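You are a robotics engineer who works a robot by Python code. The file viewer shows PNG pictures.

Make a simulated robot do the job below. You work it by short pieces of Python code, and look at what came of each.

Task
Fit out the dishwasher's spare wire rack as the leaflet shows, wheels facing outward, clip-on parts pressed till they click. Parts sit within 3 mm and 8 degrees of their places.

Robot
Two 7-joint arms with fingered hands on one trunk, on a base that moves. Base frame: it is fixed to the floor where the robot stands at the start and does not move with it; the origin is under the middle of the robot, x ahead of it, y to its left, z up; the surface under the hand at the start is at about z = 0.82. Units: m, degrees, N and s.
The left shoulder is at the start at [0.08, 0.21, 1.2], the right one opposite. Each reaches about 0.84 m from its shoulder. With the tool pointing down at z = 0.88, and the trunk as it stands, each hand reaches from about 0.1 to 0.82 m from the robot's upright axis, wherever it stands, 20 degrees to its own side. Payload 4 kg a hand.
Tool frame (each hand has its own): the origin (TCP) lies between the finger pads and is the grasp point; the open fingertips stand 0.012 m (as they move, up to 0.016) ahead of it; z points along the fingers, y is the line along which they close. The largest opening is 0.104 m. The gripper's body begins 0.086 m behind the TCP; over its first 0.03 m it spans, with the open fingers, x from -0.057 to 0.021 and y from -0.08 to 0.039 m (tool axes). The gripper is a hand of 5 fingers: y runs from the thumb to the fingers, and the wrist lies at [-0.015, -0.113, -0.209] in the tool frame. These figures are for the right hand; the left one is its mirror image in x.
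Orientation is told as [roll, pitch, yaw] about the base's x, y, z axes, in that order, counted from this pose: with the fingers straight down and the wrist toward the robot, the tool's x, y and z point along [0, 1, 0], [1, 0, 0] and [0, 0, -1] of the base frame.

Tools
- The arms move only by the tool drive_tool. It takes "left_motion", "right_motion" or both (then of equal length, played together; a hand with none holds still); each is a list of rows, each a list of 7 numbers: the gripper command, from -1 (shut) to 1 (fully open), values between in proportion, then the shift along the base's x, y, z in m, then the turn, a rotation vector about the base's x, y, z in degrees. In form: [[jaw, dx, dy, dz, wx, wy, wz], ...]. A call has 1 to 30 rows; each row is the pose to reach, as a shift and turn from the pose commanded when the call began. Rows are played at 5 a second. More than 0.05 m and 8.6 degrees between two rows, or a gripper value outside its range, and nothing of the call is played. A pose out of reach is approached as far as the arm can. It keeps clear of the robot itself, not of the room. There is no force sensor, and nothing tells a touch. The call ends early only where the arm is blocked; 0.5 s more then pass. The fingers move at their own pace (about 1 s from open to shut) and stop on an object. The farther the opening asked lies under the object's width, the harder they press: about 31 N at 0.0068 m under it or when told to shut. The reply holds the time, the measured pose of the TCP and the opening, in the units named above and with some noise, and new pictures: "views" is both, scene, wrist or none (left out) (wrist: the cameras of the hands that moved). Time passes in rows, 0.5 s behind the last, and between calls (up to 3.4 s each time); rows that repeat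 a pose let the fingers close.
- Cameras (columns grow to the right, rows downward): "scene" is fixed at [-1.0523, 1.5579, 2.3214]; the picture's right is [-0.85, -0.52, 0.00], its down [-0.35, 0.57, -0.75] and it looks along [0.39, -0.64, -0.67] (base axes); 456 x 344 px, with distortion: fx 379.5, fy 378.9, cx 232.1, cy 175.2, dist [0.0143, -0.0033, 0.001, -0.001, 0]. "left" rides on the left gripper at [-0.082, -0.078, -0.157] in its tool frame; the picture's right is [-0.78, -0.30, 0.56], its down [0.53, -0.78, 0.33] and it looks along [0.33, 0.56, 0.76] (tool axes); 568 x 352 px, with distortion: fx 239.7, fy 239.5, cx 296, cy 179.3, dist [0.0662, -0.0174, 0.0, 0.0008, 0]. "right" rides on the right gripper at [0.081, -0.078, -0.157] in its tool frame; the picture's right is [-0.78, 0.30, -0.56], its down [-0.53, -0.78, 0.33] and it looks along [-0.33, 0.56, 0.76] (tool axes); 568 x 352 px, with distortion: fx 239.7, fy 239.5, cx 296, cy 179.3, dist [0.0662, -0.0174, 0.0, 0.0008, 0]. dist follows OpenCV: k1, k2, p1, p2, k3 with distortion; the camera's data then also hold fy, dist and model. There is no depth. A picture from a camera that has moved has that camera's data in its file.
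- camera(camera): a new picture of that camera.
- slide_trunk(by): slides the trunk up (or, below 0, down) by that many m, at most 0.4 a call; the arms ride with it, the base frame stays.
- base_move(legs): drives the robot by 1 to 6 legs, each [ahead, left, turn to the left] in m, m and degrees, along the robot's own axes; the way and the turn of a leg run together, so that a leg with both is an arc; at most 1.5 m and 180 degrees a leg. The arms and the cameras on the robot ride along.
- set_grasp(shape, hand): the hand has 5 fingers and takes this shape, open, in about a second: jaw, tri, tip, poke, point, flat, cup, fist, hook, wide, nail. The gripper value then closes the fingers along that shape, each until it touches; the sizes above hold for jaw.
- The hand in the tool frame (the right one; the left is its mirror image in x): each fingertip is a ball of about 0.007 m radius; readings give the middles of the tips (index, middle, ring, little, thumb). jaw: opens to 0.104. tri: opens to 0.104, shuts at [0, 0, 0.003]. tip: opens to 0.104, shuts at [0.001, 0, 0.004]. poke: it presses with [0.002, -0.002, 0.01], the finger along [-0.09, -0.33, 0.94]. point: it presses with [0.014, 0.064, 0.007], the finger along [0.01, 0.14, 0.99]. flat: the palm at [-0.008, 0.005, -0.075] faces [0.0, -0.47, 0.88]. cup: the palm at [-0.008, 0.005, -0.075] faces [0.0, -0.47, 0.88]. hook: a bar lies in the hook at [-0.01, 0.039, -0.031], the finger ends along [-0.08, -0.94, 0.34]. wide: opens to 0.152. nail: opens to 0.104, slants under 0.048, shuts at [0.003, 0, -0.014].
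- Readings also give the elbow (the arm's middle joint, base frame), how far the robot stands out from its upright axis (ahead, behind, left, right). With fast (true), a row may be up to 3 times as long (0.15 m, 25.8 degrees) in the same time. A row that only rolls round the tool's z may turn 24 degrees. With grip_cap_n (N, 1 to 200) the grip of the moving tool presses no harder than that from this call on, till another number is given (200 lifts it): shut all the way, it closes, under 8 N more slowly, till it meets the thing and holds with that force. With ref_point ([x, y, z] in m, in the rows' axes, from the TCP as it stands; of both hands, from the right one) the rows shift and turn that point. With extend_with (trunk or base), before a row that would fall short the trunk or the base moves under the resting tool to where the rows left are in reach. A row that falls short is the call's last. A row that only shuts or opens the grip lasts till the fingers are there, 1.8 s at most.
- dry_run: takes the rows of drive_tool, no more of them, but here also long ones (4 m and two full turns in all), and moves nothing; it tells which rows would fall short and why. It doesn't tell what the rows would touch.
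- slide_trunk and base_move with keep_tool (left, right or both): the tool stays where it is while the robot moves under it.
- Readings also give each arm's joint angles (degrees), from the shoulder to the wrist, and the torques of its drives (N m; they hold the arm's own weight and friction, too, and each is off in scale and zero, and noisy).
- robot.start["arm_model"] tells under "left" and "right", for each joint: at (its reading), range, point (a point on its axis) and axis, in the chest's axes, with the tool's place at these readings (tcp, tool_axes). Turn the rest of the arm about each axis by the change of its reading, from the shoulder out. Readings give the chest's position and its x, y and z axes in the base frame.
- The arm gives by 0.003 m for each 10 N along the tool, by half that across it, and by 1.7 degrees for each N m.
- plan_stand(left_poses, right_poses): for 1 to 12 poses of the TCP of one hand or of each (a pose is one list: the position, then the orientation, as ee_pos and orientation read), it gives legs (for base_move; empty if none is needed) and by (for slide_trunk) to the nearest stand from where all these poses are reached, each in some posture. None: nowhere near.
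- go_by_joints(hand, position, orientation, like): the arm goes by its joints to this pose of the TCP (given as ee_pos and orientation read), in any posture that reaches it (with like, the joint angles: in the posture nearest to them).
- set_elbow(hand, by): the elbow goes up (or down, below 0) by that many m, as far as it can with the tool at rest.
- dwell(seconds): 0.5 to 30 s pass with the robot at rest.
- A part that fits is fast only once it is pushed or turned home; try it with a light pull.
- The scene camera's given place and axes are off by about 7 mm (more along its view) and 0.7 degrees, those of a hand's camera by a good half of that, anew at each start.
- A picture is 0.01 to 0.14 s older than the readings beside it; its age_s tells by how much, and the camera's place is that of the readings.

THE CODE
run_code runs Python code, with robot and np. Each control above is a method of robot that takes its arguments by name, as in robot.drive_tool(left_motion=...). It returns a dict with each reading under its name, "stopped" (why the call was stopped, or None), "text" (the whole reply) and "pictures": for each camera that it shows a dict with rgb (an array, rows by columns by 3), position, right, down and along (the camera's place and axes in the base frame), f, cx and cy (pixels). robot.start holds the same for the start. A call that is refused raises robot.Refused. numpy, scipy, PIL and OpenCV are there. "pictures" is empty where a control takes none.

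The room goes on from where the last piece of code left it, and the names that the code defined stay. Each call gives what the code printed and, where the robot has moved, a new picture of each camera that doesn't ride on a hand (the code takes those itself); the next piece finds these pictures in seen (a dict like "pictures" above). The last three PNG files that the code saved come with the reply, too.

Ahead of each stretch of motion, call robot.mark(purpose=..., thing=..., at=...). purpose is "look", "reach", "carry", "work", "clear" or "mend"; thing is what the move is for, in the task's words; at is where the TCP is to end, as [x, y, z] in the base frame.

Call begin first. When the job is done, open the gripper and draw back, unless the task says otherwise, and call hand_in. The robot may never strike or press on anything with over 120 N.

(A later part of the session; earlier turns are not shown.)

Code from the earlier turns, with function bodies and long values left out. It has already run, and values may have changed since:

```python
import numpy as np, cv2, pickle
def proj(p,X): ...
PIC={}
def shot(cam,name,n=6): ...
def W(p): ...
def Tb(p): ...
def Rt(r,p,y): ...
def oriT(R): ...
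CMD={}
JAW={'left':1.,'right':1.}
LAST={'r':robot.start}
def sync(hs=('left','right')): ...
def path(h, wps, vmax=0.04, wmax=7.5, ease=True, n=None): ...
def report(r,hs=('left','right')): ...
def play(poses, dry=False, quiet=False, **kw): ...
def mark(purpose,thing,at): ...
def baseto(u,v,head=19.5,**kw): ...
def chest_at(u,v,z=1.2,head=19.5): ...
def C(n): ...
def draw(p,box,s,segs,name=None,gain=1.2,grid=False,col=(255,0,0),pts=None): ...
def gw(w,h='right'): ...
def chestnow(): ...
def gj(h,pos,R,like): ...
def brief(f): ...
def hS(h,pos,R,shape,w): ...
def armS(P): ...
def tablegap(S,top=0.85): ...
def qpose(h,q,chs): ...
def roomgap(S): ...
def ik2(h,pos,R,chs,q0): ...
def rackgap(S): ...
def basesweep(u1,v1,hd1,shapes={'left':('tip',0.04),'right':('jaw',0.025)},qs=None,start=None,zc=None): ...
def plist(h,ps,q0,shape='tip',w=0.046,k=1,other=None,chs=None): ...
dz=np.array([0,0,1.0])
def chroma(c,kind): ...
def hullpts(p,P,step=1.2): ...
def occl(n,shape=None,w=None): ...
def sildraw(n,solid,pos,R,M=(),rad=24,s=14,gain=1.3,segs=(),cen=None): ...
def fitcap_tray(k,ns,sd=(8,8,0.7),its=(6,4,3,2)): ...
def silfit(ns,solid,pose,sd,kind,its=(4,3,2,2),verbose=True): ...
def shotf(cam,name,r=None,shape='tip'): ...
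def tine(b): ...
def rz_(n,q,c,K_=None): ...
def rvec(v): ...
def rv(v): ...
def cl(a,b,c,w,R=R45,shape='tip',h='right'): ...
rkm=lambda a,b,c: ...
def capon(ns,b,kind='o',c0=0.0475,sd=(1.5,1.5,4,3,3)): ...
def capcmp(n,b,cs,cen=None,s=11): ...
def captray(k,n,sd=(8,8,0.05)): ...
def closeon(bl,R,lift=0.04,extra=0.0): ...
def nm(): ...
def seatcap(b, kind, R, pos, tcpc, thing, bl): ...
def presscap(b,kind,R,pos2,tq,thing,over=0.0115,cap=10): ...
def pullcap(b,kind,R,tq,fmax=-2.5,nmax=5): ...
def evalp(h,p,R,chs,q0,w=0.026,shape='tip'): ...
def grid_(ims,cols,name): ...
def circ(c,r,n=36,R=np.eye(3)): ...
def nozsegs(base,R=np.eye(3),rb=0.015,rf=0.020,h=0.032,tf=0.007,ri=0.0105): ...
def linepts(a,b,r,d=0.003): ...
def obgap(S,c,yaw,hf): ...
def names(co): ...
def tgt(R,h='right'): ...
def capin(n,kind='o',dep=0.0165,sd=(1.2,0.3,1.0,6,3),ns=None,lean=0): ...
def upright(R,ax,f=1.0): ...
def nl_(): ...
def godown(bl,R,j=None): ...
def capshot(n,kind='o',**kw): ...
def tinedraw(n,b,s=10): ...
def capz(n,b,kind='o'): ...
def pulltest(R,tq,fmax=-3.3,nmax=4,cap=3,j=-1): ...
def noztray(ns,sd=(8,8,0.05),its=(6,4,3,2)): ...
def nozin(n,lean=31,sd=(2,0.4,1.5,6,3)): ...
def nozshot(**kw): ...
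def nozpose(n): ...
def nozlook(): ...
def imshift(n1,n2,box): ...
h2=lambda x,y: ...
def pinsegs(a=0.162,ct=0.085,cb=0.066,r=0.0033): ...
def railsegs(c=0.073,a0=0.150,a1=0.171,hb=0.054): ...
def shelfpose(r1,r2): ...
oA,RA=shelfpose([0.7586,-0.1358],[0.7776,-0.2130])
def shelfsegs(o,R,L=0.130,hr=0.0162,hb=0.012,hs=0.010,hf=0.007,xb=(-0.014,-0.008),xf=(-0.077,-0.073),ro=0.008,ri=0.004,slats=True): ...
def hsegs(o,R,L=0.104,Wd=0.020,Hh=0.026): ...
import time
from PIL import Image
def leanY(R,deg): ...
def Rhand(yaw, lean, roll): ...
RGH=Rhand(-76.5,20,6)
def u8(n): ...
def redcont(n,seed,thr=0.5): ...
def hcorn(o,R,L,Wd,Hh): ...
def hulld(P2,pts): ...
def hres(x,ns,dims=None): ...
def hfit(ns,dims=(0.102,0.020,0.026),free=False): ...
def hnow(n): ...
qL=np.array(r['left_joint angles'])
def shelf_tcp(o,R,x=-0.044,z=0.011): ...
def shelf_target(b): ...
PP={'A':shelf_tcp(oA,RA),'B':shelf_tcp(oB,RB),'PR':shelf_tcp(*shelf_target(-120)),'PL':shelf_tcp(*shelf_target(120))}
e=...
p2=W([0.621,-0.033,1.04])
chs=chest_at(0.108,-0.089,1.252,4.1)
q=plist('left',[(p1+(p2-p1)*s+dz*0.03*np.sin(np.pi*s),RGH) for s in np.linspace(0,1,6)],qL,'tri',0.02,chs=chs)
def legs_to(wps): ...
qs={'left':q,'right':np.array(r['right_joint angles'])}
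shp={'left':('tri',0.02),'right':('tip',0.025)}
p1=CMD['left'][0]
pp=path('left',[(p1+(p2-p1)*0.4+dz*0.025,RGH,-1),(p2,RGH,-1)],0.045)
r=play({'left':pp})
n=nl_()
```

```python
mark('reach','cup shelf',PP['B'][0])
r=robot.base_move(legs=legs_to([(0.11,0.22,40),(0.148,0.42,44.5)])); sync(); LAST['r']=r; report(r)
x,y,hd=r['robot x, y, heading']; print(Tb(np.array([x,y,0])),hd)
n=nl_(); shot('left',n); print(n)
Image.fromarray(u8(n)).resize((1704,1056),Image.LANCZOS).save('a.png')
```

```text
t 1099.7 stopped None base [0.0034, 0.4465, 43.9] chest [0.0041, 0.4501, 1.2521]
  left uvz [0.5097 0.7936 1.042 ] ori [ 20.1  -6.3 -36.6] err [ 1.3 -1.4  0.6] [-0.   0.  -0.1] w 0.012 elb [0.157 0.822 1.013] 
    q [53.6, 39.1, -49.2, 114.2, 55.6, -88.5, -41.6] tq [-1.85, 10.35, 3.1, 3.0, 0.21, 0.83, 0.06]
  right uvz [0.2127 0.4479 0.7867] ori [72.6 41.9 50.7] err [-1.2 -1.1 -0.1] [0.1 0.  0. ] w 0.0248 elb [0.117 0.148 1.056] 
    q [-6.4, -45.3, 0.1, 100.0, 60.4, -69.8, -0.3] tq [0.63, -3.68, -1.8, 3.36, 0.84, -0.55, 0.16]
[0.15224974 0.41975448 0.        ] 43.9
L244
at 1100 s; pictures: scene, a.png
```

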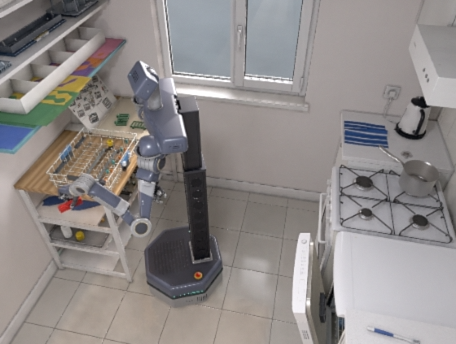

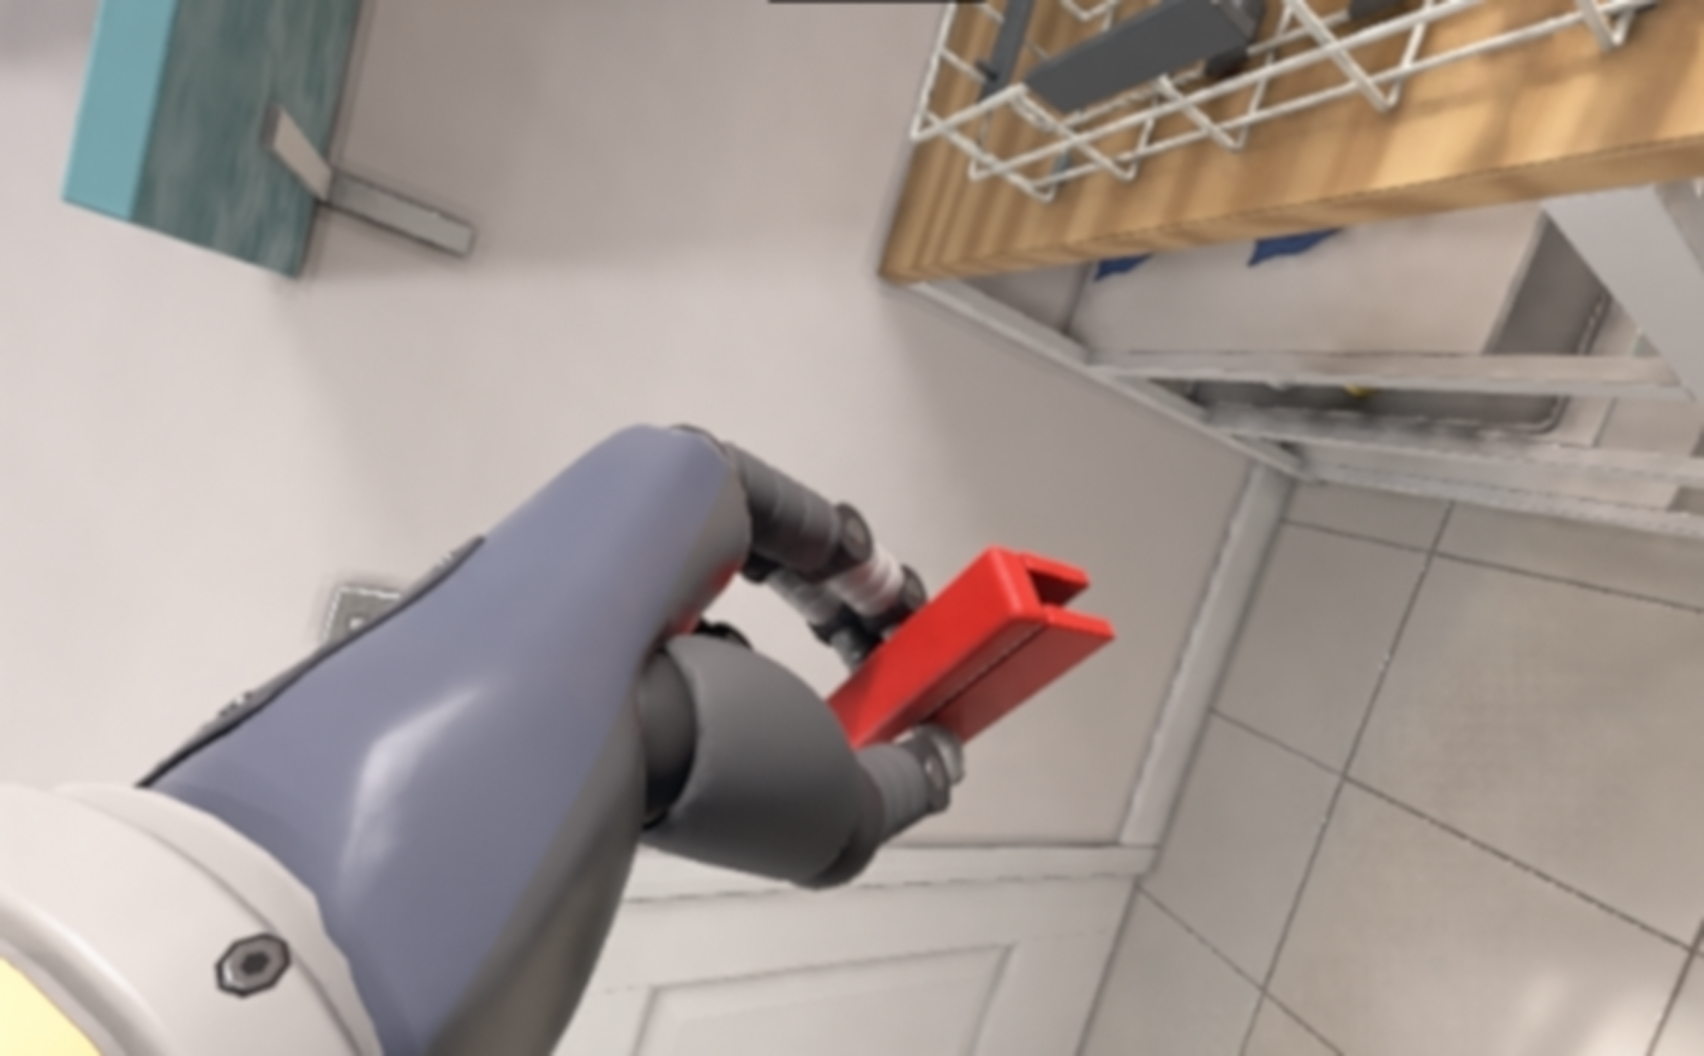

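```python
chs=chestnow(); qR=np.array(r['right_joint angles'])
pB,RBh=PP['B']
qB,e=ik2('right',pB+dz*0.12,RBh,chs,np.array([50,30,45,70,10,-90,-70.])); print(qB.round(0),e)
def jpath(h,q0,q1,shape='tip',w=0.03,n=9):
    for s in np.linspace(0,1,n):
        q=q0+(q1-q0)*s; p,R,P=qpose(h,q,chs); S=np.r_[hS(h,p,R,shape,w),armS(P)]
        print('%.2f'%s,Tb(p).round(3),oriT(R),'room %.3f tab %.3f rack %.3f'%(min(roomgap(S).values()),tablegap(S),rackgap(S)))
jpath('right',qR,qB)
for pm,ym in ((W([0.36,0.2,0.98]),30),(W([0.38,0.1,0.98]),10)):
    qm,e=ik2('right',pm,Rt(0,0,ym),chs,np.array([0,0,0,120,10,-95,-20.])); print(qm.round(0),e)
    jpath('right',qR,qm,n=6)
```

```text
Traceback (most recent call last):
  File "code704", line 3, in <module>
    qB,e=ik2('right',pB+dz*0.12,RBh,chs,np.array([50,30,45,70,10,-90,-70.])); print(qB.round(0),e)
    ^^^^
ValueError: too many values to unpack (expected 2)
at 1100 s; pictures: none, as the robot has not moved
```

```python
qB,e,_=ik2('right',pB+dz*0.12,RBh,chs,np.array([50,30,45,70,10,-90,-70.])); print(qB.round(0),e)
def jpath(h,q0,q1,shape='tip',w=0.03,n=9):
    for s in np.linspace(0,1,n):
        q=q0+(q1-q0)*s; p,R,P=qpose(h,q,chs); S=np.r_[hS(h,p,R,shape,w),armS(P)]
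        print('%.2f'%s,Tb(p).round(3),oriT(R),'room %.3f tab %.3f rack %.3f'%(min(roomgap(S).values()),tablegap(S),rackgap(S)))
jpath('right',qR,qB)
for pm,ym in ((W([0.36,0.2,0.98]),30),(W([0.38,0.1,0.98]),10)):
    qm,e,_=ik2('right',pm,Rt(0,0,ym),chs,np.array([0,0,0,120,10,-95,-20.])); print(qm.round(0),e)
    jpath('right',qR,qm,n=6)
```

```text
[  72.   51.   41.   70.    6. -105.  -78.] 0.0013872026213894023
0.00 [0.213 0.448 0.787] [72.6 41.7 50.7] room 0.477 tab 0.087 rack 0.079
0.12 [0.321 0.444 0.753] [58.7 31.9 41.1] room 0.450 tab 0.022 rack 0.008
0.25 [0.43  0.409 0.737] [46.7 23.8 33.3] room 0.397 tab -0.026 rack -0.050
0.38 [0.528 0.342 0.739] [36.1 17.5 26.4] room 0.345 tab -0.026 rack -0.050
0.50 [0.601 0.251 0.758] [26.7 12.7 20.1] room 0.297 tab -0.024 rack -0.040
0.62 [0.644 0.145 0.792] [18.7  8.9 14.3] room 0.255 tab -0.014 rack -0.026
0.75 [0.653 0.036 0.838] [11.8  5.7  8.9] room 0.226 tab -0.008 rack 0.009
0.88 [ 0.63  -0.067  0.893] [5.7 2.8 4.3] room 0.222 tab 0.031 rack 0.024
1.00 [ 0.581 -0.155  0.955] [-0.  -0.   0.6] room 0.240 tab 0.094 rack 0.065
[  43.  -39.   74.  143.   86. -115.  -71.] 0.008285959499756792
0.00 [0.213 0.448 0.787] [72.6 41.7 50.7] room 0.477 tab 0.087 rack 0.079
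0.20 [0.317 0.411 0.82 ] [62.1 26.3 37.6] room 0.434 tab 0.055 rack 0.035
0.40 [0.38  0.348 0.861] [49.8 11.7 29.2] room 0.395 tab 0.018 rack 0.004
0.60 [0.401 0.282 0.906] [34.5  0.7 25.9] room 0.390 tab 0.062 rack 0.002
0.80 [0.39  0.23  0.947] [16.8 -3.8 27. ] room 0.384 tab 0.104 rack 0.048
1.00 [0.36 0.2  0.98] [ 0.  0. 30.] room 0.391 tab 0.146 rack 0.091
[  18.  -34.   95.  131.   80. -107.  -54.] 0.006553636338048349
0.00 [0.213 0.448 0.787] [72.6 41.7 50.7] room 0.477 tab 0.087 rack 0.079
0.20 [0.325 0.389 0.8  ] [59.1 30.5 34.8] room 0.432 tab 0.046 rack 0.027
0.40 [0.398 0.307 0.834] [46.  18.8 23.8] room 0.386 tab -0.005 rack -0.009
0.60 [0.426 0.222 0.88 ] [32.   8.6 16.6] room 0.374 tab 0.024 rack -0.017
0.80 [0.417 0.15  0.931] [16.5  1.9 12.6] room 0.376 tab 0.075 rack 0.014
1.00 [0.38 0.1  0.98] [-0.  0. 10.] room 0.383 tab 0.135 rack 0.074
at 1100 s; pictures: none, as the robot has not moved
```

```python
def jmin(h,q0,q1,shape='tip',w=0.03,n=9):
    g=[];zs=[]
    for s in np.linspace(0,1,n):
        q=q0+(q1-q0)*s; p,R,P=qpose(h,q,chs); S=np.r_[hS(h,p,R,shape,w),armS(P)]
        g.append(min(min(roomgap(S).values()),tablegap(S),rackgap(S))); zs.append(p[2])
    return min(g),min(zs)-min(zs[0],zs[-1])
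jpath('right',qR,np.array([-26,-19,-15,112,41,-91,3.]),n=4)
jpath('right',np.array([-26,-19,-15,112,41,-91,3.]),np.array([-40,7,-28,128,-12,-100,19.]),n=4)
qB2,e,_=ik2('right',pB+dz*0.12,RBh,chs,np.array([50,30,0,70,10,-90,-70.])); print(qB2.round(0),e)
rng=np.random.default_rng(0); out=[]
t0=time.time()
while time.time()-t0<60:
    qm=np.array([rng.uniform(-40,60),rng.uniform(-50,30),rng.uniform(-30,60),rng.uniform(110,145),rng.uniform(0,90),rng.uniform(-112,-60),rng.uniform(-80,20)])
    p,R,P=qpose('right',qm,chs)
    if p[2]<0.95: continue
    g1,d1=jmin('right',qR,qm,n=6)
    if g1<0.04 or d1<-0.03: continue
    g2,d2=jmin('right',qm,qB,n=7)
    if g2<0.04 or d2<-0.03: continue
    out.append((np.abs(qm-qR).max()+np.abs(qm-qB).max()+0.2*(np.abs(qm-qR).sum()+np.abs(qm-qB).sum()),g1,g2,qm,Tb(p),oriT(R)))
out.sort(key=lambda a:a[0]); print(len(out))
for a in out[:8]: print(round(a[0]),round(a[1],3),round(a[2],3),a[3].round(0),a[4].round(3),a[5])
```

```text
0.00 [0.213 0.448 0.787] [72.6 41.7 50.7] room 0.477 tab 0.087 rack 0.079
0.33 [0.209 0.47  0.813] [68.8 34.  66.5] room 0.457 tab 0.074 rack 0.046
0.67 [0.203 0.483 0.837] [61.5 28.  79.9] room 0.424 tab 0.095 rack 0.039
1.00 [0.197 0.49  0.86 ] [51.7 24.  91.4] room 0.404 tab 0.139 rack 0.069
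0.00 [0.197 0.49  0.86 ] [51.7 24.  91.4] room 0.404 tab 0.139 rack 0.069
0.33 [0.244 0.515 0.866] [29.9 22.4 85.3] room 0.390 tab 0.134 rack 0.100
0.67 [0.295 0.552 0.902] [11.2 14.2 76.7] room 0.393 tab 0.134 rack 0.102
1.00 [0.337 0.587 0.967] [-0.6 -0.1 68.5] room 0.402 tab 0.121 rack 0.089
[  82.   46.   22.   70.   21. -103.  -69.] 0.001296643033799023
0
at 1100 s; pictures: none, as the robot has not moved
```

```python
jR=JAW['right']; j475=gw(0.0475,'right'); print(j475)
wps=[(W([0.29,0.27,0.79]),Rt(50,30,33),jR),(W([0.335,0.08,0.85]),Rt(25,14,15),jR),(W([0.40,-0.06,0.945]),Rt(8,4,4),jR),(pB+dz*0.115+W([-0.03,0.005,0]),RBh,jR)]
pp=path('right',wps,0.045); print(len(pp))
q=plist('right',[(a[0],a[1]) for a in pp],qR,'tip',0.025,1)
play({'right':pp},dry=True)
```

```text
-0.08653846153846145
18
0 [-439.  141.  -33.] room 0.478 tab 0.102 rackH 0.076 wireH 99.000 rackA 0.076  e 0.000 [ -7. -47.   4. 102.  61. -71.  -3.]
1 [-423.  100.  -33.] room 0.480 tab 0.107 rackH 0.073 wireH 94.200 rackA 0.073  e 0.001 [ -8. -51.  12. 104.  64. -72.  -9.]
2 [-407.   58.  -32.] room 0.470 tab 0.108 rackH 0.071 wireH 91.700 rackA 0.071  e 0.001 [ -9. -54.  20. 105.  68. -73. -15.]
3 [-391.   17.  -31.] room 0.461 tab 0.094 rackH 0.070 wireH 91.100 rackA 0.070  e 0.001 [ -9. -56.  28. 105.  72. -74. -22.]
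4 [-375.  -25.  -29.] room 0.454 tab 0.081 rackH 0.073 wireH 93.700 rackA 0.073  e 0.001 [-10. -58.  35. 104.  76. -75. -28.]
5 [-367.  -66.  -16.] room 0.448 tab 0.078 rackH 0.080 wireH 110.500 rackA 0.091  e 0.000 [ -8. -61.  42. 105.  80. -76. -34.]
6 [-358. -108.   -3.] room 0.442 tab 0.081 rackH 0.077 wireH 109.900 rackA 0.115  e 0.000 [ -7. -64.  49. 105.  84. -76. -39.]
7 [-350. -150.   10.] room 0.416 tab 0.084 rackH 0.075 wireH 103.100 rackA 0.143  e 0.001 [ -7. -65.  56. 104.  88. -76. -45.]
8 [-341. -191.   23.] room 0.392 tab 0.090 rackH 0.074 wireH 98.000 rackA 0.174  e 0.001 [ -6. -66.  63. 101.  92. -77. -50.]
9 [-329. -229.   42.] room 0.376 tab 0.093 rackH 0.070 wireH 88.500 rackA 0.200  e 0.000 [ -7. -66.  70.  99.  94. -78. -52.]
10 [-314. -264.   65.] room 0.368 tab 0.097 rackH 0.070 wireH 78.300 rackA 0.224  e 0.000 [ -9. -66.  77.  98.  95. -79. -52.]
11 [-299. -299.   89.] room 0.360 tab 0.103 rackH 0.083 wireH 67.800 rackA 0.248  e 0.000 [-11. -66.  83.  96.  96. -79. -51.]
12 [-284. -334.  112.] room 0.341 tab 0.114 rackH 0.111 wireH 61.700 rackA 0.271  e 0.000 [-14. -66.  90.  94.  97. -79. -51.]
13 [-259. -363.  125.] room 0.321 tab 0.117 rackH 0.134 wireH 46.500 rackA 0.278  e 0.000 [-19. -66.  94.  91.  96. -77. -50.]
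14 [-221. -387.  127.] room 0.300 tab 0.115 rackH 0.155 wireH 16.900 rackA 0.269  e 0.000 [-27. -66.  96.  87.  94. -74. -48.]
15 [-184. -411.  128.] room 0.280 tab 0.117 rackH 0.179 wireH 7.100 rackA 0.262  e 0.000 [-34. -66.  98.  82.  92. -71. -46.]
16 [-146. -435.  129.] room 0.260 tab 0.119 rackH 0.198 wireH 9.300 rackA 0.252  e 0.000 [-41. -66. 101.  77.  90. -69. -45.]
17 [-128. -447.  130.] room 0.250 tab 0.120 rackH 0.202 wireH 24.000 rackA 0.248  e 0.000 [-45. -66. 103.  74.  89. -67. -45.]
every row is in reach
right fingertips at the last pose, as now bent (base frame): [[0.587, 0.048, 0.947], [0.568, 0.033, 0.998], [0.572, 0.016, 1.007], [0.574, 0.005, 1.013], [0.551, 0.035, 0.948]]
at 1100 s; pictures: scene
```

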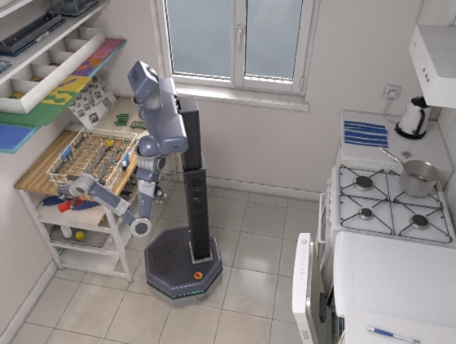

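```python
out=[]; t0=time.time(); cnt=0
while time.time()-t0<80:
    qm=np.array([rng.uniform(-60,107),rng.uniform(-25,30),rng.uniform(-70,70),rng.uniform(90,145),rng.uniform(-30,90),rng.uniform(-112,-50),rng.uniform(-100,40)])
    p,R,P=qpose('right',qm,chs)
    if R[2,2]>-0.75 or p[2]<0.8: continue
    cnt+=1
    g1,d1=jmin('right',qR,qm,n=7)
    if g1<0.035 or d1<-0.035: continue
    out.append((np.linalg.norm(p-pB),g1,d1,qm,Tb(p),oriT(R)))
out.sort(key=lambda a:a[0]); print(cnt,len(out))
for a in out[:12]: print(round(a[0],2),round(a[1],3),round(a[2],3),a[3].round(0),a[4].round(3),a[5])
brief(rackgap)
```

```text
2938 333
0.65 0.049 0.0 [ -51.  -19.  -12.  127.   28. -111.  -48.] [0.21  0.378 0.876] [ 20.6  12.7 153.7]
0.68 0.047 0.0 [   9.   -2.  -66.  139.  -23. -109.   -5.] [0.406 0.486 0.971] [-16.    7.2  67.1]
0.68 0.047 0.0 [-41. -25.  -8. 128.  18. -87. -29.] [0.28  0.454 0.856] [  9.5  12.1 106.8]
0.68 0.078 0.0 [ -55.  -16.  -49.  115.   63. -109.  -72.] [0.031 0.229 0.955] [   9.5  -33.7 -137.6]
0.68 0.064 0.0 [ -55.  -25.  -24.  144.   19. -105.  -26.] [0.162 0.371 0.946] [ 15.1   7.6 140.3]
0.68 0.058 0.0 [ -43.  -14.  -28.  119.   11. -107.    1.] [0.198 0.412 0.848] [ 21.3  35.7 108.7]
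0.68 0.042 0.0 [-54. -21.  -3. 131.  20. -94. -33.] [0.264 0.45  0.878] [  6.8  11.7 120.8]
0.69 0.079 0.0 [  -3.  -24.  -67.  107.   -5. -111.  -61.] [0.173 0.395 0.815] [ 22.8  25.8 166.8]
0.69 0.076 0.0 [ -38.  -25.  -42.  123.   23. -108.  -26.] [0.1   0.33  0.889] [ 36.1  14.9 152.4]
0.69 0.049 0.0 [  39.  -24.  -60.  116.    6. -111.  -39.] [0.301 0.472 0.855] [26.2 22.6 99.1]
0.69 0.05 0.0 [  47.  -19.  -65.  142.   13. -105.  -42.] [0.401 0.498 0.985] [-0.6 -4.3 85.1]
0.7 0.048 0.0 [  21.   -6.  -63.  136.    6. -106.  -55.] [0.383 0.505 0.953] [-17.2  11.6 116.6]
rackgap : obgap S RK 'u' [] RK 'v' [] 0.877 build_tu RK 'yaw' [] (0.2, 0.222, 0.058) call4 RET
at 1100 s; pictures: none, as the robot has not moved
```

```python
def sc(qm):
    p,R,P=qpose('right',qm,chs)
    g1,d1=jmin('right',qR,qm,n=9); o=oriT(R)
    return (np.linalg.norm(p-pB)+abs(o[2])/300+(abs(o[0])+abs(o[1]))/200+10*max(0,0.05-g1)+10*max(0,-0.03-d1)+5*max(0,0.99-p[2])+0.01*max(0,-qm[1])+0.02*max(0,qm[3]-140)+0.02*max(0,-108-qm[5])),g1,d1
bq=np.array([9,-2,-66,139,-23,-109,-5.]); bs=sc(bq); t0=time.time()
while time.time()-t0<70:
    qq=bq+rng.normal(size=7)*rng.choice([1,3,8]); s=sc(qq)
    if s[0]<bs[0]: bq,bs=qq,s
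print(bq.round(0),bs); jpath('right',qR,bq,n=7)
pm,Rm,_=qpose('right',bq,chs)
CMDsave=CMD['right']; CMD['right']=(pm,Rm)
try: pp=path('right',[(W([0.52,0.2,1.0]),Rt(0,0,15),jR),(W([0.56,-0.02,0.995]),Rt(0,0,3),jR),(pB+dz*0.115+W([-0.01,0.02,0]),RBh,jR)],0.045)
finally: CMD['right']=CMDsave
q=plist('right',[(a[0],a[1]) for a in pp],bq,'tri',0.05,2)
```

```text
[   8.   -0.  -72.  140.  -30. -107.    8.] (np.float64(0.9689831709823244), 0.05218115731285577, np.float64(0.0))
0.00 [0.213 0.448 0.787] [72.6 41.7 50.7] room 0.477 tab 0.087 rack 0.079
0.17 [0.212 0.485 0.811] [63.2 33.4 62. ] room 0.456 tab 0.090 rack 0.055
0.33 [0.232 0.506 0.832] [48.4 27.  67.7] room 0.415 tab 0.108 rack 0.061
0.50 [0.271 0.517 0.856] [30.9 21.8 69. ] room 0.386 tab 0.101 rack 0.074
0.67 [0.32  0.521 0.89 ] [13.3 16.  66.8] room 0.376 tab 0.103 rack 0.056
0.83 [0.37  0.517 0.937] [-2.3  8.2 62.6] room 0.381 tab 0.111 rack 0.054
1.00 [0.412 0.502 0.991] [-14.3  -1.6  57.8] room 0.346 tab 0.136 rack 0.057
0 [-241.  188.  171.] room 0.338 tab 0.163 rackH 0.051 wireH 60.000 rackA 0.152  e 0.003 [   7.  -10.  -65.  143.  -35. -102.    1.]
2 [-213.  103.  174.] room 0.308 tab 0.163 rackH 0.048 wireH 50.900 rackA 0.173  e 29.819 [  17.  -15.  -56.  147.  -34. -104.   -4.]
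4 [-186.   19.  176.] room 0.281 tab 0.166 rackH 0.051 wireH 52.900 rackA 0.135  e 36.993 [  49.   -7.   -7.  147.   31. -115.  -33.]
6 [-158.  -66.  179.] room 0.257 tab 0.168 rackH 0.053 wireH 56.100 rackA 0.132  e 1.195 [  23.   -5.   42.  147.   38. -115.  -34.]
8 [-140. -153.  178.] room 0.243 tab 0.158 rackH 0.053 wireH 55.000 rackA 0.105  e 6.517 [ 107.    9.  -29.  135.   42. -115.  -36.]
10 [-127. -241.  176.] room 0.234 tab 0.160 rackH 0.051 wireH 55.300 rackA 0.102  e 0.001 [ 107.   22.  -23.  119.   47. -113.  -38.]
12 [-114. -328.  170.] room 0.229 tab 0.160 rackH 0.104 wireH 54.300 rackA 0.105  e 0.001 [ 107.   32.  -20.  102.   46. -107.  -42.]
14 [-109. -411.  138.] room 0.246 tab 0.128 rackH 0.176 wireH 33.700 rackA 0.110  e 0.001 [107.  39. -19.  82.  46. -98. -52.]
15 [-107. -432.  130.] room 0.251 tab 0.120 rackH 0.193 wireH 30.600 rackA 0.112  e 0.000 [107.  41. -19.  76.  46. -95. -54.]
at 1100 s; pictures: none, as the robot has not moved
```

```python
pAh,RAh=PP['A']
def hyp(h,p,R,wps,v=0.045):
    sv=CMD[h]; CMD[h]=(p,R)
    try: return path(h,wps,v)
    finally: CMD[h]=sv
pp=hyp('right',pm,Rm,[(W([0.62,0.46,0.99]),Rt(0,0,28),jR),(W([0.70,0.28,0.975]),Rt(0,0,-15),jR),(W([0.72,0.06,0.97]),Rt(0,0,-52),jR),(pAh+dz*0.095+W([0,0.03,0]),RAh,jR)])
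print(len(pp))
q=plist('right',[(a[0],a[1]) for a in pp],bq,'tri',0.05,2,other=np.r_[hS('left',CMD['left'][0],CMD['left'][1],'tri',0.02),armS(qpose('left',np.array(r['left_joint angles']),chs)[2])])
```

```text
22
0 [-226.  204.  171.] room 0.326 tab 0.156 rackH 0.047 wireH 52.600 rackA 0.110 oth 0.189 e 0.001 [  12.   -0.  -68.  140.  -27. -105.    6.]
2 [-142.  185.  170.] room 0.250 tab 0.130 rackH 0.045 wireH 46.500 rackA 0.073 oth 0.205 e 0.002 [  23.    9.  -53.  135.   -8. -104.    8.]
4 [-57. 165. 170.] room 0.187 tab 0.110 rackH 0.044 wireH 96.600 rackA 0.027 oth 0.225 e 0.002 [  27.   19.  -41.  124.    5. -102.   13.]
6 [-21. 112. 166.] room 0.170 tab 0.111 rackH 0.040 wireH 123.600 rackA 0.031 oth 0.256 e 0.000 [  33.   19.  -36.  122.    3. -102.   16.]
8 [  4.  50. 160.] room 0.158 tab 0.113 rackH 0.035 wireH 132.600 rackA 0.037 oth 0.301 e 0.000 [  38.   18.  -33.  121.   -2. -101.   18.]
10 [ 29. -11. 155.] room 0.139 tab 0.113 rackH 0.030 wireH 107.300 rackA 0.033 oth 0.356 e 0.000 [  42.   20.  -29.  117.   -6. -100.   23.]
12 [ 38. -93. 153.] room 0.125 tab 0.113 rackH 0.027 wireH 100.200 rackA 0.032 oth 0.401 e 0.000 [  48.   21.  -23.  113.   -9. -100.   24.]
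14 [  43. -179.  151.] room 0.107 tab 0.114 rackH 0.025 wireH 98.700 rackA 0.024 oth 0.408 e 0.000 [ 54.  25. -18. 107. -11. -98.  27.]
16 [  47. -265.  145.] room 0.089 tab 0.119 rackH 0.026 wireH 98.300 rackA 0.018 oth 0.418 e 0.000 [ 59.  30. -14.  97. -13. -95.  30.]
18 [  47. -350.  130.] room 0.085 tab 0.119 rackH 0.086 wireH 98.300 rackA 0.022 oth 0.429 e 0.001 [ 64.  36. -11.  84. -14. -88.  32.]
20 [  46. -435.  114.] room 0.084 tab 0.103 rackH 0.163 wireH 101.500 rackA 0.040 oth 0.444 e 0.001 [ 68.  44.  -8.  66. -17. -80.  37.]
21 [  46. -457.  110.] room 0.084 tab 0.100 rackH 0.183 wireH 102.600 rackA 0.048 oth 0.448 e 0.000 [ 68.  47.  -8.  61. -17. -78.  38.]
at 1100 s; pictures: none, as the robot has not moved
```

```python
mark('reach','cup shelf',pAh)
r=robot.slide_trunk(by=0.035); sync(); LAST['r']=r
chs=chestnow(); pm,Rm,_=qpose('right',bq,chs); print(Tb(pm),oriT(Rm))
r=gj('right',pm,Rm,[float(x) for x in bq]); LAST['r']=r
r=robot.set_grasp(shape='tri',hand='right'); sync(); LAST['r']=r
qR=np.array(r['right_joint angles']); print(qR,JAW)
pp=path('right',[(W([0.62,0.46,1.01]),Rt(0,0,28),j475),(W([0.70,0.28,0.985]),Rt(0,0,-15),j475),(W([0.72,0.06,0.97]),Rt(0,0,-52),j475),(pAh+dz*0.095+W([0,0.03,0]),RAh,j475)],0.045)
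q=plist('right',[(a[0],a[1]) for a in pp],qR,'tri',0.05,2)
n=nm(); shot('right',n); print(n)
Image.fromarray(u8(n)).resize((1704,1056),Image.LANCZOS).save('a.png')
```

```text
[0.41105755 0.50142662 1.02672632] [-14.3  -1.6  57.8]
Traceback (most recent call last):
  File "code711", line 4, in <module>
    r=gj('right',pm,Rm,[float(x) for x in bq]); LAST['r']=r
  File "code178", line 2, in gj
    r=robot.go_by_joints(hand=h,position=[float(x) for x in pos],orientation=[float(x) for x in R2ori(R)],like=[float(x) for x in like]);sync((h,));report(r,[h]);return r
Refused: it found no way there; nothing moved
at 1101 s; pictures: scene
```

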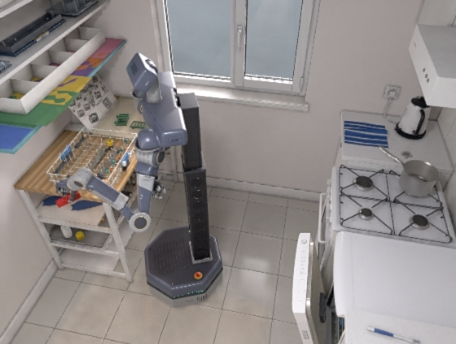

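```python
qR=np.array(LAST['r']['right_joint angles'])
cands=[np.array(a,float) for a in ([-40,7,-28,128,-12,-100,19],[-30,5,-35,132,-10,-102,15],[-20,3,-45,135,-15,-104,12],[-10,0,-55,137,-20,-105,10],[-30,0,-25,135,5,-105,5],[-26,-19,-15,112,41,-91,3])]
for c in cands:
    p,R,P=qpose('right',c,chs); print(c,jmin('right',qR,c),Tb(p).round(3),oriT(R))
print([Tb(np.array(x)).round(3) for x in qpose('right',bq,chs)[2]])
```

```text
[ -40.    7.  -28.  128.  -12. -100.   19.] (0.04779173914716979, np.float64(0.0)) [0.336 0.586 1.002] [-0.6 -0.1 68.5]
[ -30.    5.  -35.  132.  -10. -102.   15.] (0.05228733030429929, np.float64(0.0)) [0.343 0.564 1.007] [-1.1  0.8 69.9]
[ -20.    3.  -45.  135.  -15. -104.   12.] (0.05828459267695829, np.float64(0.0)) [0.359 0.543 1.01 ] [-5.3  0.9 68.4]
[ -10.    0.  -55.  137.  -20. -105.   10.] (0.06197383375691054, np.float64(0.0)) [0.368 0.525 1.009] [-7.9  1.6 66.1]
[ -30.    0.  -25.  135.    5. -105.    5.] (0.05023308279412282, np.float64(0.0)) [0.322 0.529 0.995] [ 6.   7.1 79.6]
[-26. -19. -15. 112.  41. -91.   3.] (0.04951351025624762, np.float64(0.0)) [0.196 0.489 0.896] [51.7 24.  91.4]
[array([0.31 , 0.262, 1.358]), array([0.31 , 0.262, 1.288]), array([0.31 , 0.262, 1.198]), array([0.31 , 0.242, 0.988]), array([0.311, 0.289, 1.074]), array([0.316, 0.42 , 1.23 ]), array([0.351, 0.45 , 1.177])]
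at 1101 s; pictures: none, as the robot has not moved
```

```python
done=False
for c in (cands[1],cands[0]):
    p,R,P=qpose('right',c,chs)
    try:
        r=gj('right',p,R,c); LAST['r']=r; done=True; break
    except robot.Refused as e: print(c,e)
print(done)
```

```text
t 1103.2 stopped None base [0.0034, 0.4464, 43.9] chest [0.0038, 0.449, 1.2875]
  right uvz [0.344  0.5643 1.0064] ori [-0.9  1.  69.8] err [ 1.1 -1.5 -0.4] [-0.1  0.1 -0. ] w 0.0248 elb [0.326 0.263 0.988] 
    q [-32.7, 4.6, -32.8, 132.5, -10.7, -102.3, 15.1] tq [1.07, 5.25, -0.38, 2.99, -0.25, 0.44, 0.16]
True
at 1103 s; pictures: scene
```

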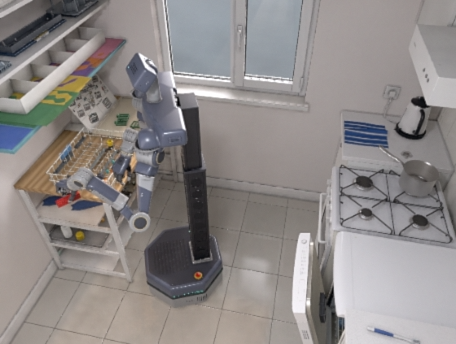

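```python
r=robot.set_grasp(shape='tri',hand='right'); sync(); LAST['r']=r
qR=np.array(r['right_joint angles']); print(qR,JAW); chs=chestnow()
SL=np.r_[hS('left',CMD['left'][0],CMD['left'][1],'tri',0.02),armS(qpose('left',np.array(r['left_joint angles']),chs)[2])]
wp1=[(W([0.53,0.55,1.01]),Rt(0,0,42),j475),(W([0.66,0.44,0.995]),Rt(0,0,10),j475),(W([0.71,0.28,0.98]),Rt(0,0,-22),j475)]
wp2=[(W([0.72,0.06,0.97]),Rt(0,0,-55),j475),(pAh+dz*0.095+W([0,0.03,0]),RAh,j475)]
pp=path('right',wp1+wp2,0.045)
q=plist('right',[(a[0],a[1]) for a in pp],qR,'tri',0.05,2,other=SL)
```

```text
[ -32.7    4.6  -32.7  132.5  -10.5 -102.3   15. ] {'left': -1.0, 'right': -0.5384615384615384}
0 [-293.  272.  186.] room 0.364 tab 0.168 rackH 0.117 wireH 108.900 rackA 0.100 oth 0.144 e 0.000 [ -30.    5.  -30.  132.   -9. -102.   14.]
2 [-206.  262.  188.] room 0.286 tab 0.163 rackH 0.071 wireH 62.500 rackA 0.092 oth 0.155 e 0.001 [ -21.    8.  -22.  128.   -6. -101.   12.]
4 [-122.  248.  189.] room 0.219 tab 0.154 rackH 0.065 wireH 70.800 rackA 0.074 oth 0.156 e 0.000 [-15.  14. -15. 122.  -5. -99.  12.]
6 [-64. 195. 182.] room 0.185 tab 0.154 rackH 0.056 wireH 97.800 rackA 0.074 oth 0.186 e 0.000 [ -8.  13. -10. 120.  -8. -98.  14.]
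8 [ -6. 143. 175.] room 0.156 tab 0.149 rackH 0.049 wireH 140.800 rackA 0.064 oth 0.217 e 0.000 [ -3.  16.  -5. 115. -11. -96.  17.]
10 [ 18.  71. 168.] room 0.144 tab 0.151 rackH 0.043 wireH 124.000 rackA 0.066 oth 0.278 e 0.000 [  3.  15.   0. 115. -15. -95.  19.]
12 [ 38.  -3. 161.] room 0.128 tab 0.149 rackH 0.036 wireH 103.000 rackA 0.061 oth 0.349 e 0.000 [  9.  15.   5. 112. -18. -94.  22.]
14 [ 45. -87. 157.] room 0.114 tab 0.146 rackH 0.031 wireH 97.400 rackA 0.057 oth 0.377 e 0.000 [ 16.  17.  11. 109. -21. -92.  23.]
16 [  46. -175.  153.] room 0.100 tab 0.142 rackH 0.027 wireH 98.300 rackA 0.044 oth 0.383 e 0.000 [ 23.  21.  16. 104. -23. -90.  23.]
18 [  47. -262.  146.] room 0.086 tab 0.135 rackH 0.025 wireH 99.700 rackA 0.035 oth 0.394 e 0.001 [ 32.  27.  20.  94. -26. -86.  24.]
20 [  47. -349.  130.] room 0.083 tab 0.119 rackH 0.085 wireH 99.200 rackA 0.043 oth 0.408 e 0.001 [ 41.  34.  22.  81. -29. -78.  24.]
22 [  46. -435.  114.] room 0.084 tab 0.103 rackH 0.163 wireH 101.700 rackA 0.071 oth 0.428 e 0.001 [ 50.  43.  23.  63. -33. -70.  28.]
23 [  46. -457.  110.] room 0.084 tab 0.100 rackH 0.183 wireH 102.600 rackA 0.081 oth 0.434 e 0.000 [ 53.  46.  23.  57. -35. -68.  30.]
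at 1104 s; pictures: scene
```

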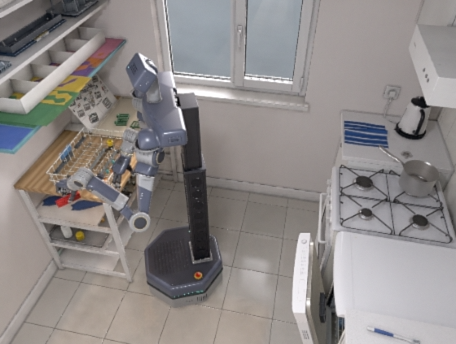

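```python
pp=path('right',wp1[:1],0.045)
r=play({'right':pp},grip_cap_n=12); LAST['r']=r
n1=nm(); shot('right',n1)
pp=path('right',wp1[1:],0.045)
r=play({'right':pp}); LAST['r']=r
n2=nm(); shot('right',n2); print(n1,n2,r['right_fingertips'])
Image.fromarray(u8(n1)).resize((1704,1056),Image.LANCZOS).save('a.png')
Image.fromarray(u8(n2)).resize((1704,1056),Image.LANCZOS).save('b.png')
```

```text
t 1105.9 stopped None base [0.0034, 0.4464, 43.9] chest [0.004, 0.4491, 1.2875]
  right uvz [0.5306 0.5478 1.0105] ori [-0.2 -0.2 42.2] err [ 0.6 -2.2  0.5] [-0.  -0.3  0.2] w 0.0476 elb [0.352 0.291 0.992] 
    q [-15.3, 13.3, -15.6, 122.8, -5.2, -99.4, 11.5] tq [0.35, 6.75, -1.01, 3.27, -0.37, 0.57, 0.21]
Traceback (most recent call last):
  File "code715", line 3, in <module>
    n1=nm(); shot('right',n1)
  File "code596", line 3, in nm
    cnt[0]+=1; return 'R%d'%cnt[0]
    ~~~^^^
TypeError: 'int' object is not subscriptable
at 1106 s; pictures: scene
```

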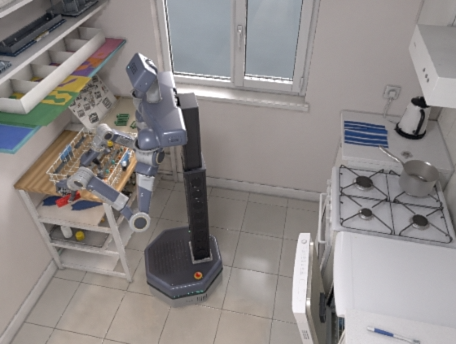

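```python
cnt=[max(int(k[1:]) for k in PIC if k[0]=='R' and k[1:].isdigit())]; print(cnt)
n1=nm(); shot('right',n1)
pp=path('right',wp1[1:],0.045)
r=play({'right':pp}); LAST['r']=r
n2=nm(); shot('right',n2); print(n1,n2,r['right_fingertips'])
Image.fromarray(u8(n1)).resize((1704,1056),Image.LANCZOS).save('a.png')
Image.fromarray(u8(n2)).resize((1704,1056),Image.LANCZOS).save('b.png')
```

```text
[402]
t 1109.0 stopped None base [0.0034, 0.4464, 43.9] chest [0.0057, 0.4492, 1.2873]
  right uvz [0.7108 0.2774 0.9798] ori [ -0.2  -0.2 -21.8] err [ 0.8 -2.6 -0.2] [-0.3 -0.1  0.2] w 0.0477 elb [0.372 0.281 0.993] 
    q [9.8, 15.6, 7.3, 111.3, -19.0, -92.9, 22.1] tq [0.42, 8.95, -1.48, 3.47, -0.47, 0.47, 0.19]
R403 R404 [[0.009, 0.0307, 0.0043], [-0.0087, 0.031, 0.0043], [-0.0253, -0.0067, -0.055], [-0.0356, -0.0082, -0.0614], [0.0004, -0.0314, 0.0035]]
at 1109 s; pictures: scene, a.png, b.png
```

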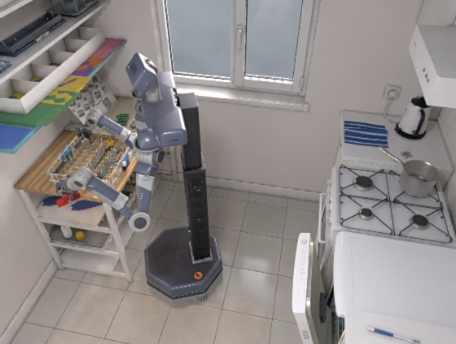

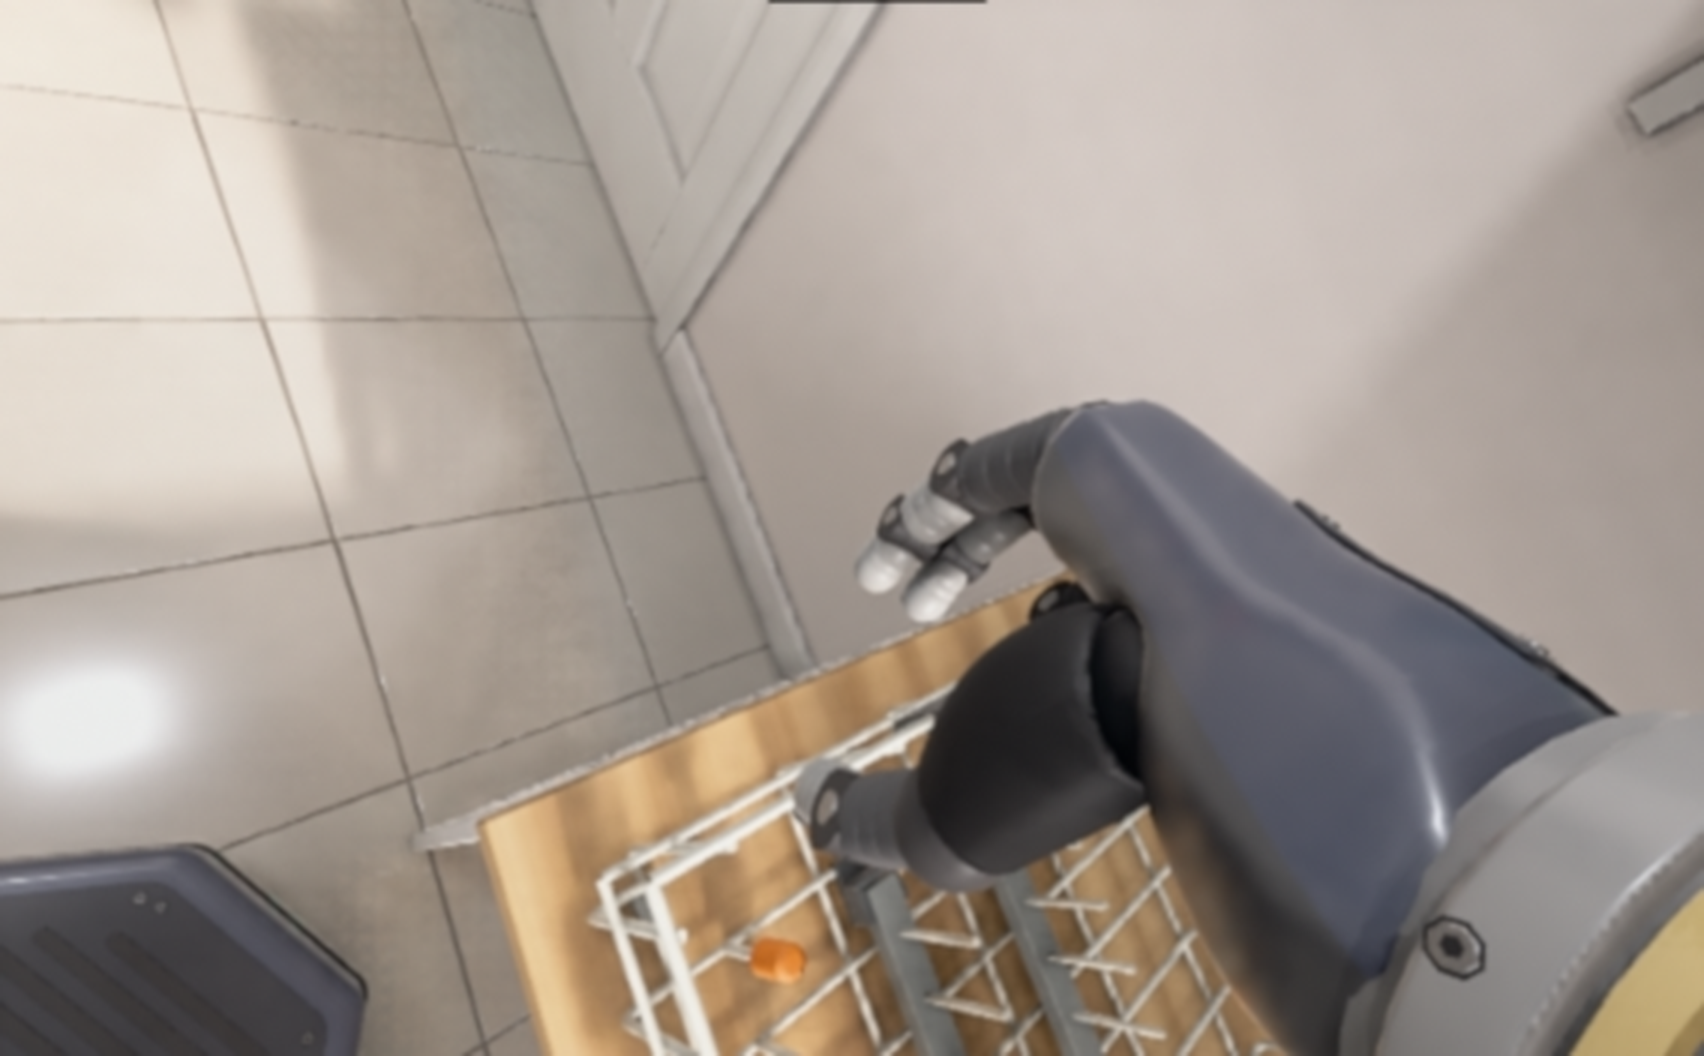

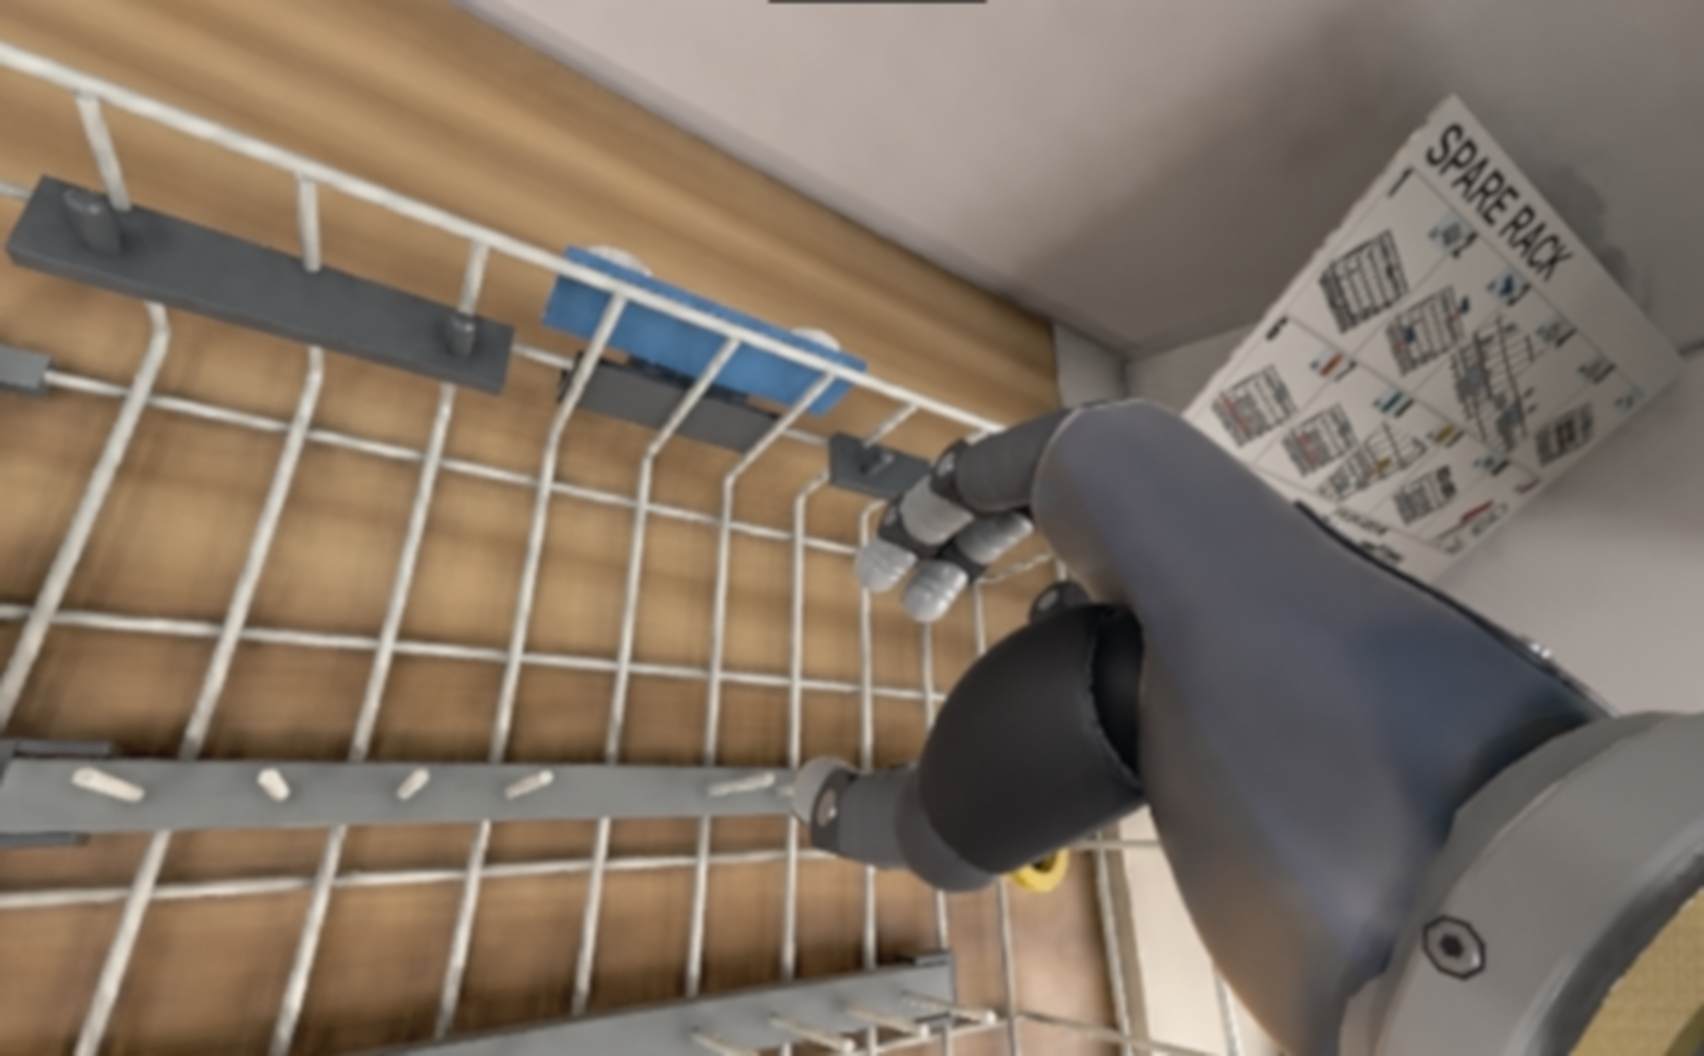

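```python
qR=np.array(r['right_joint angles'])
pp=path('right',wp2,0.045)
q=plist('right',[(a[0],a[1]) for a in pp],qR,'tri',0.05,2)
r=play({'right':pp}); LAST['r']=r
n=nm(); shot('right',n); print(n)
c_=proj(C(n),(oA+RA@np.array([-0.035,0,0]))[None])[0]; print(c_)
box=(int(c_[0]-100),int(c_[1]-70),int(c_[0]+100),int(c_[1]+70))
im=draw(C(n),box,8,shelfsegs(oA,RA),'a.png',col=(255,0,0))
```

```text
0 [ 44. -44. 159.] room 0.119 tab 0.146 rackH 0.033 wireH 97.700 rackA 0.058  e 0.000 [ 11.  16.   8. 111. -20. -93.  23.]
2 [  45. -131.  155.] room 0.107 tab 0.143 rackH 0.029 wireH 97.600 rackA 0.051  e 0.000 [ 19.  18.  14. 107. -22. -91.  23.]
4 [  47. -219.  151.] room 0.092 tab 0.140 rackH 0.027 wireH 99.400 rackA 0.037  e 0.000 [ 27.  23.  19. 100. -25. -88.  23.]
6 [  47. -306.  138.] room 0.084 tab 0.127 rackH 0.051 wireH 99.100 rackA 0.036  e 0.001 [ 35.  30.  22.  89. -27. -82.  23.]
8 [  47. -392.  122.] room 0.083 tab 0.111 rackH 0.123 wireH 100.100 rackA 0.054  e 0.001 [ 45.  38.  24.  73. -31. -75.  25.]
10 [  46. -457.  110.] room 0.084 tab 0.100 rackH 0.183 wireH 102.600 rackA 0.080  e 0.001 [ 53.  46.  24.  58. -35. -68.  29.]
t 1111.8 stopped None base [0.0034, 0.4464, 43.9] chest [0.0077, 0.4479, 1.2874]
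  right uvz [ 0.7254 -0.155   0.9304] ori [ -0.4  -0.1 -76. ] err [-0.  -0.1 -0.1] [-0.2  0.4  0.2] w 0.0477 elb [0.495 0.172 1.069] 
    q [52.9, 45.9, 24.1, 57.9, -34.9, -67.9, 28.9] tq [0.47, 15.06, -3.16, 4.34, -0.56, 0.5, 0.21]
R405
[246.58153049 218.5997345 ]
at 1112 s; pictures: scene, a.png
```

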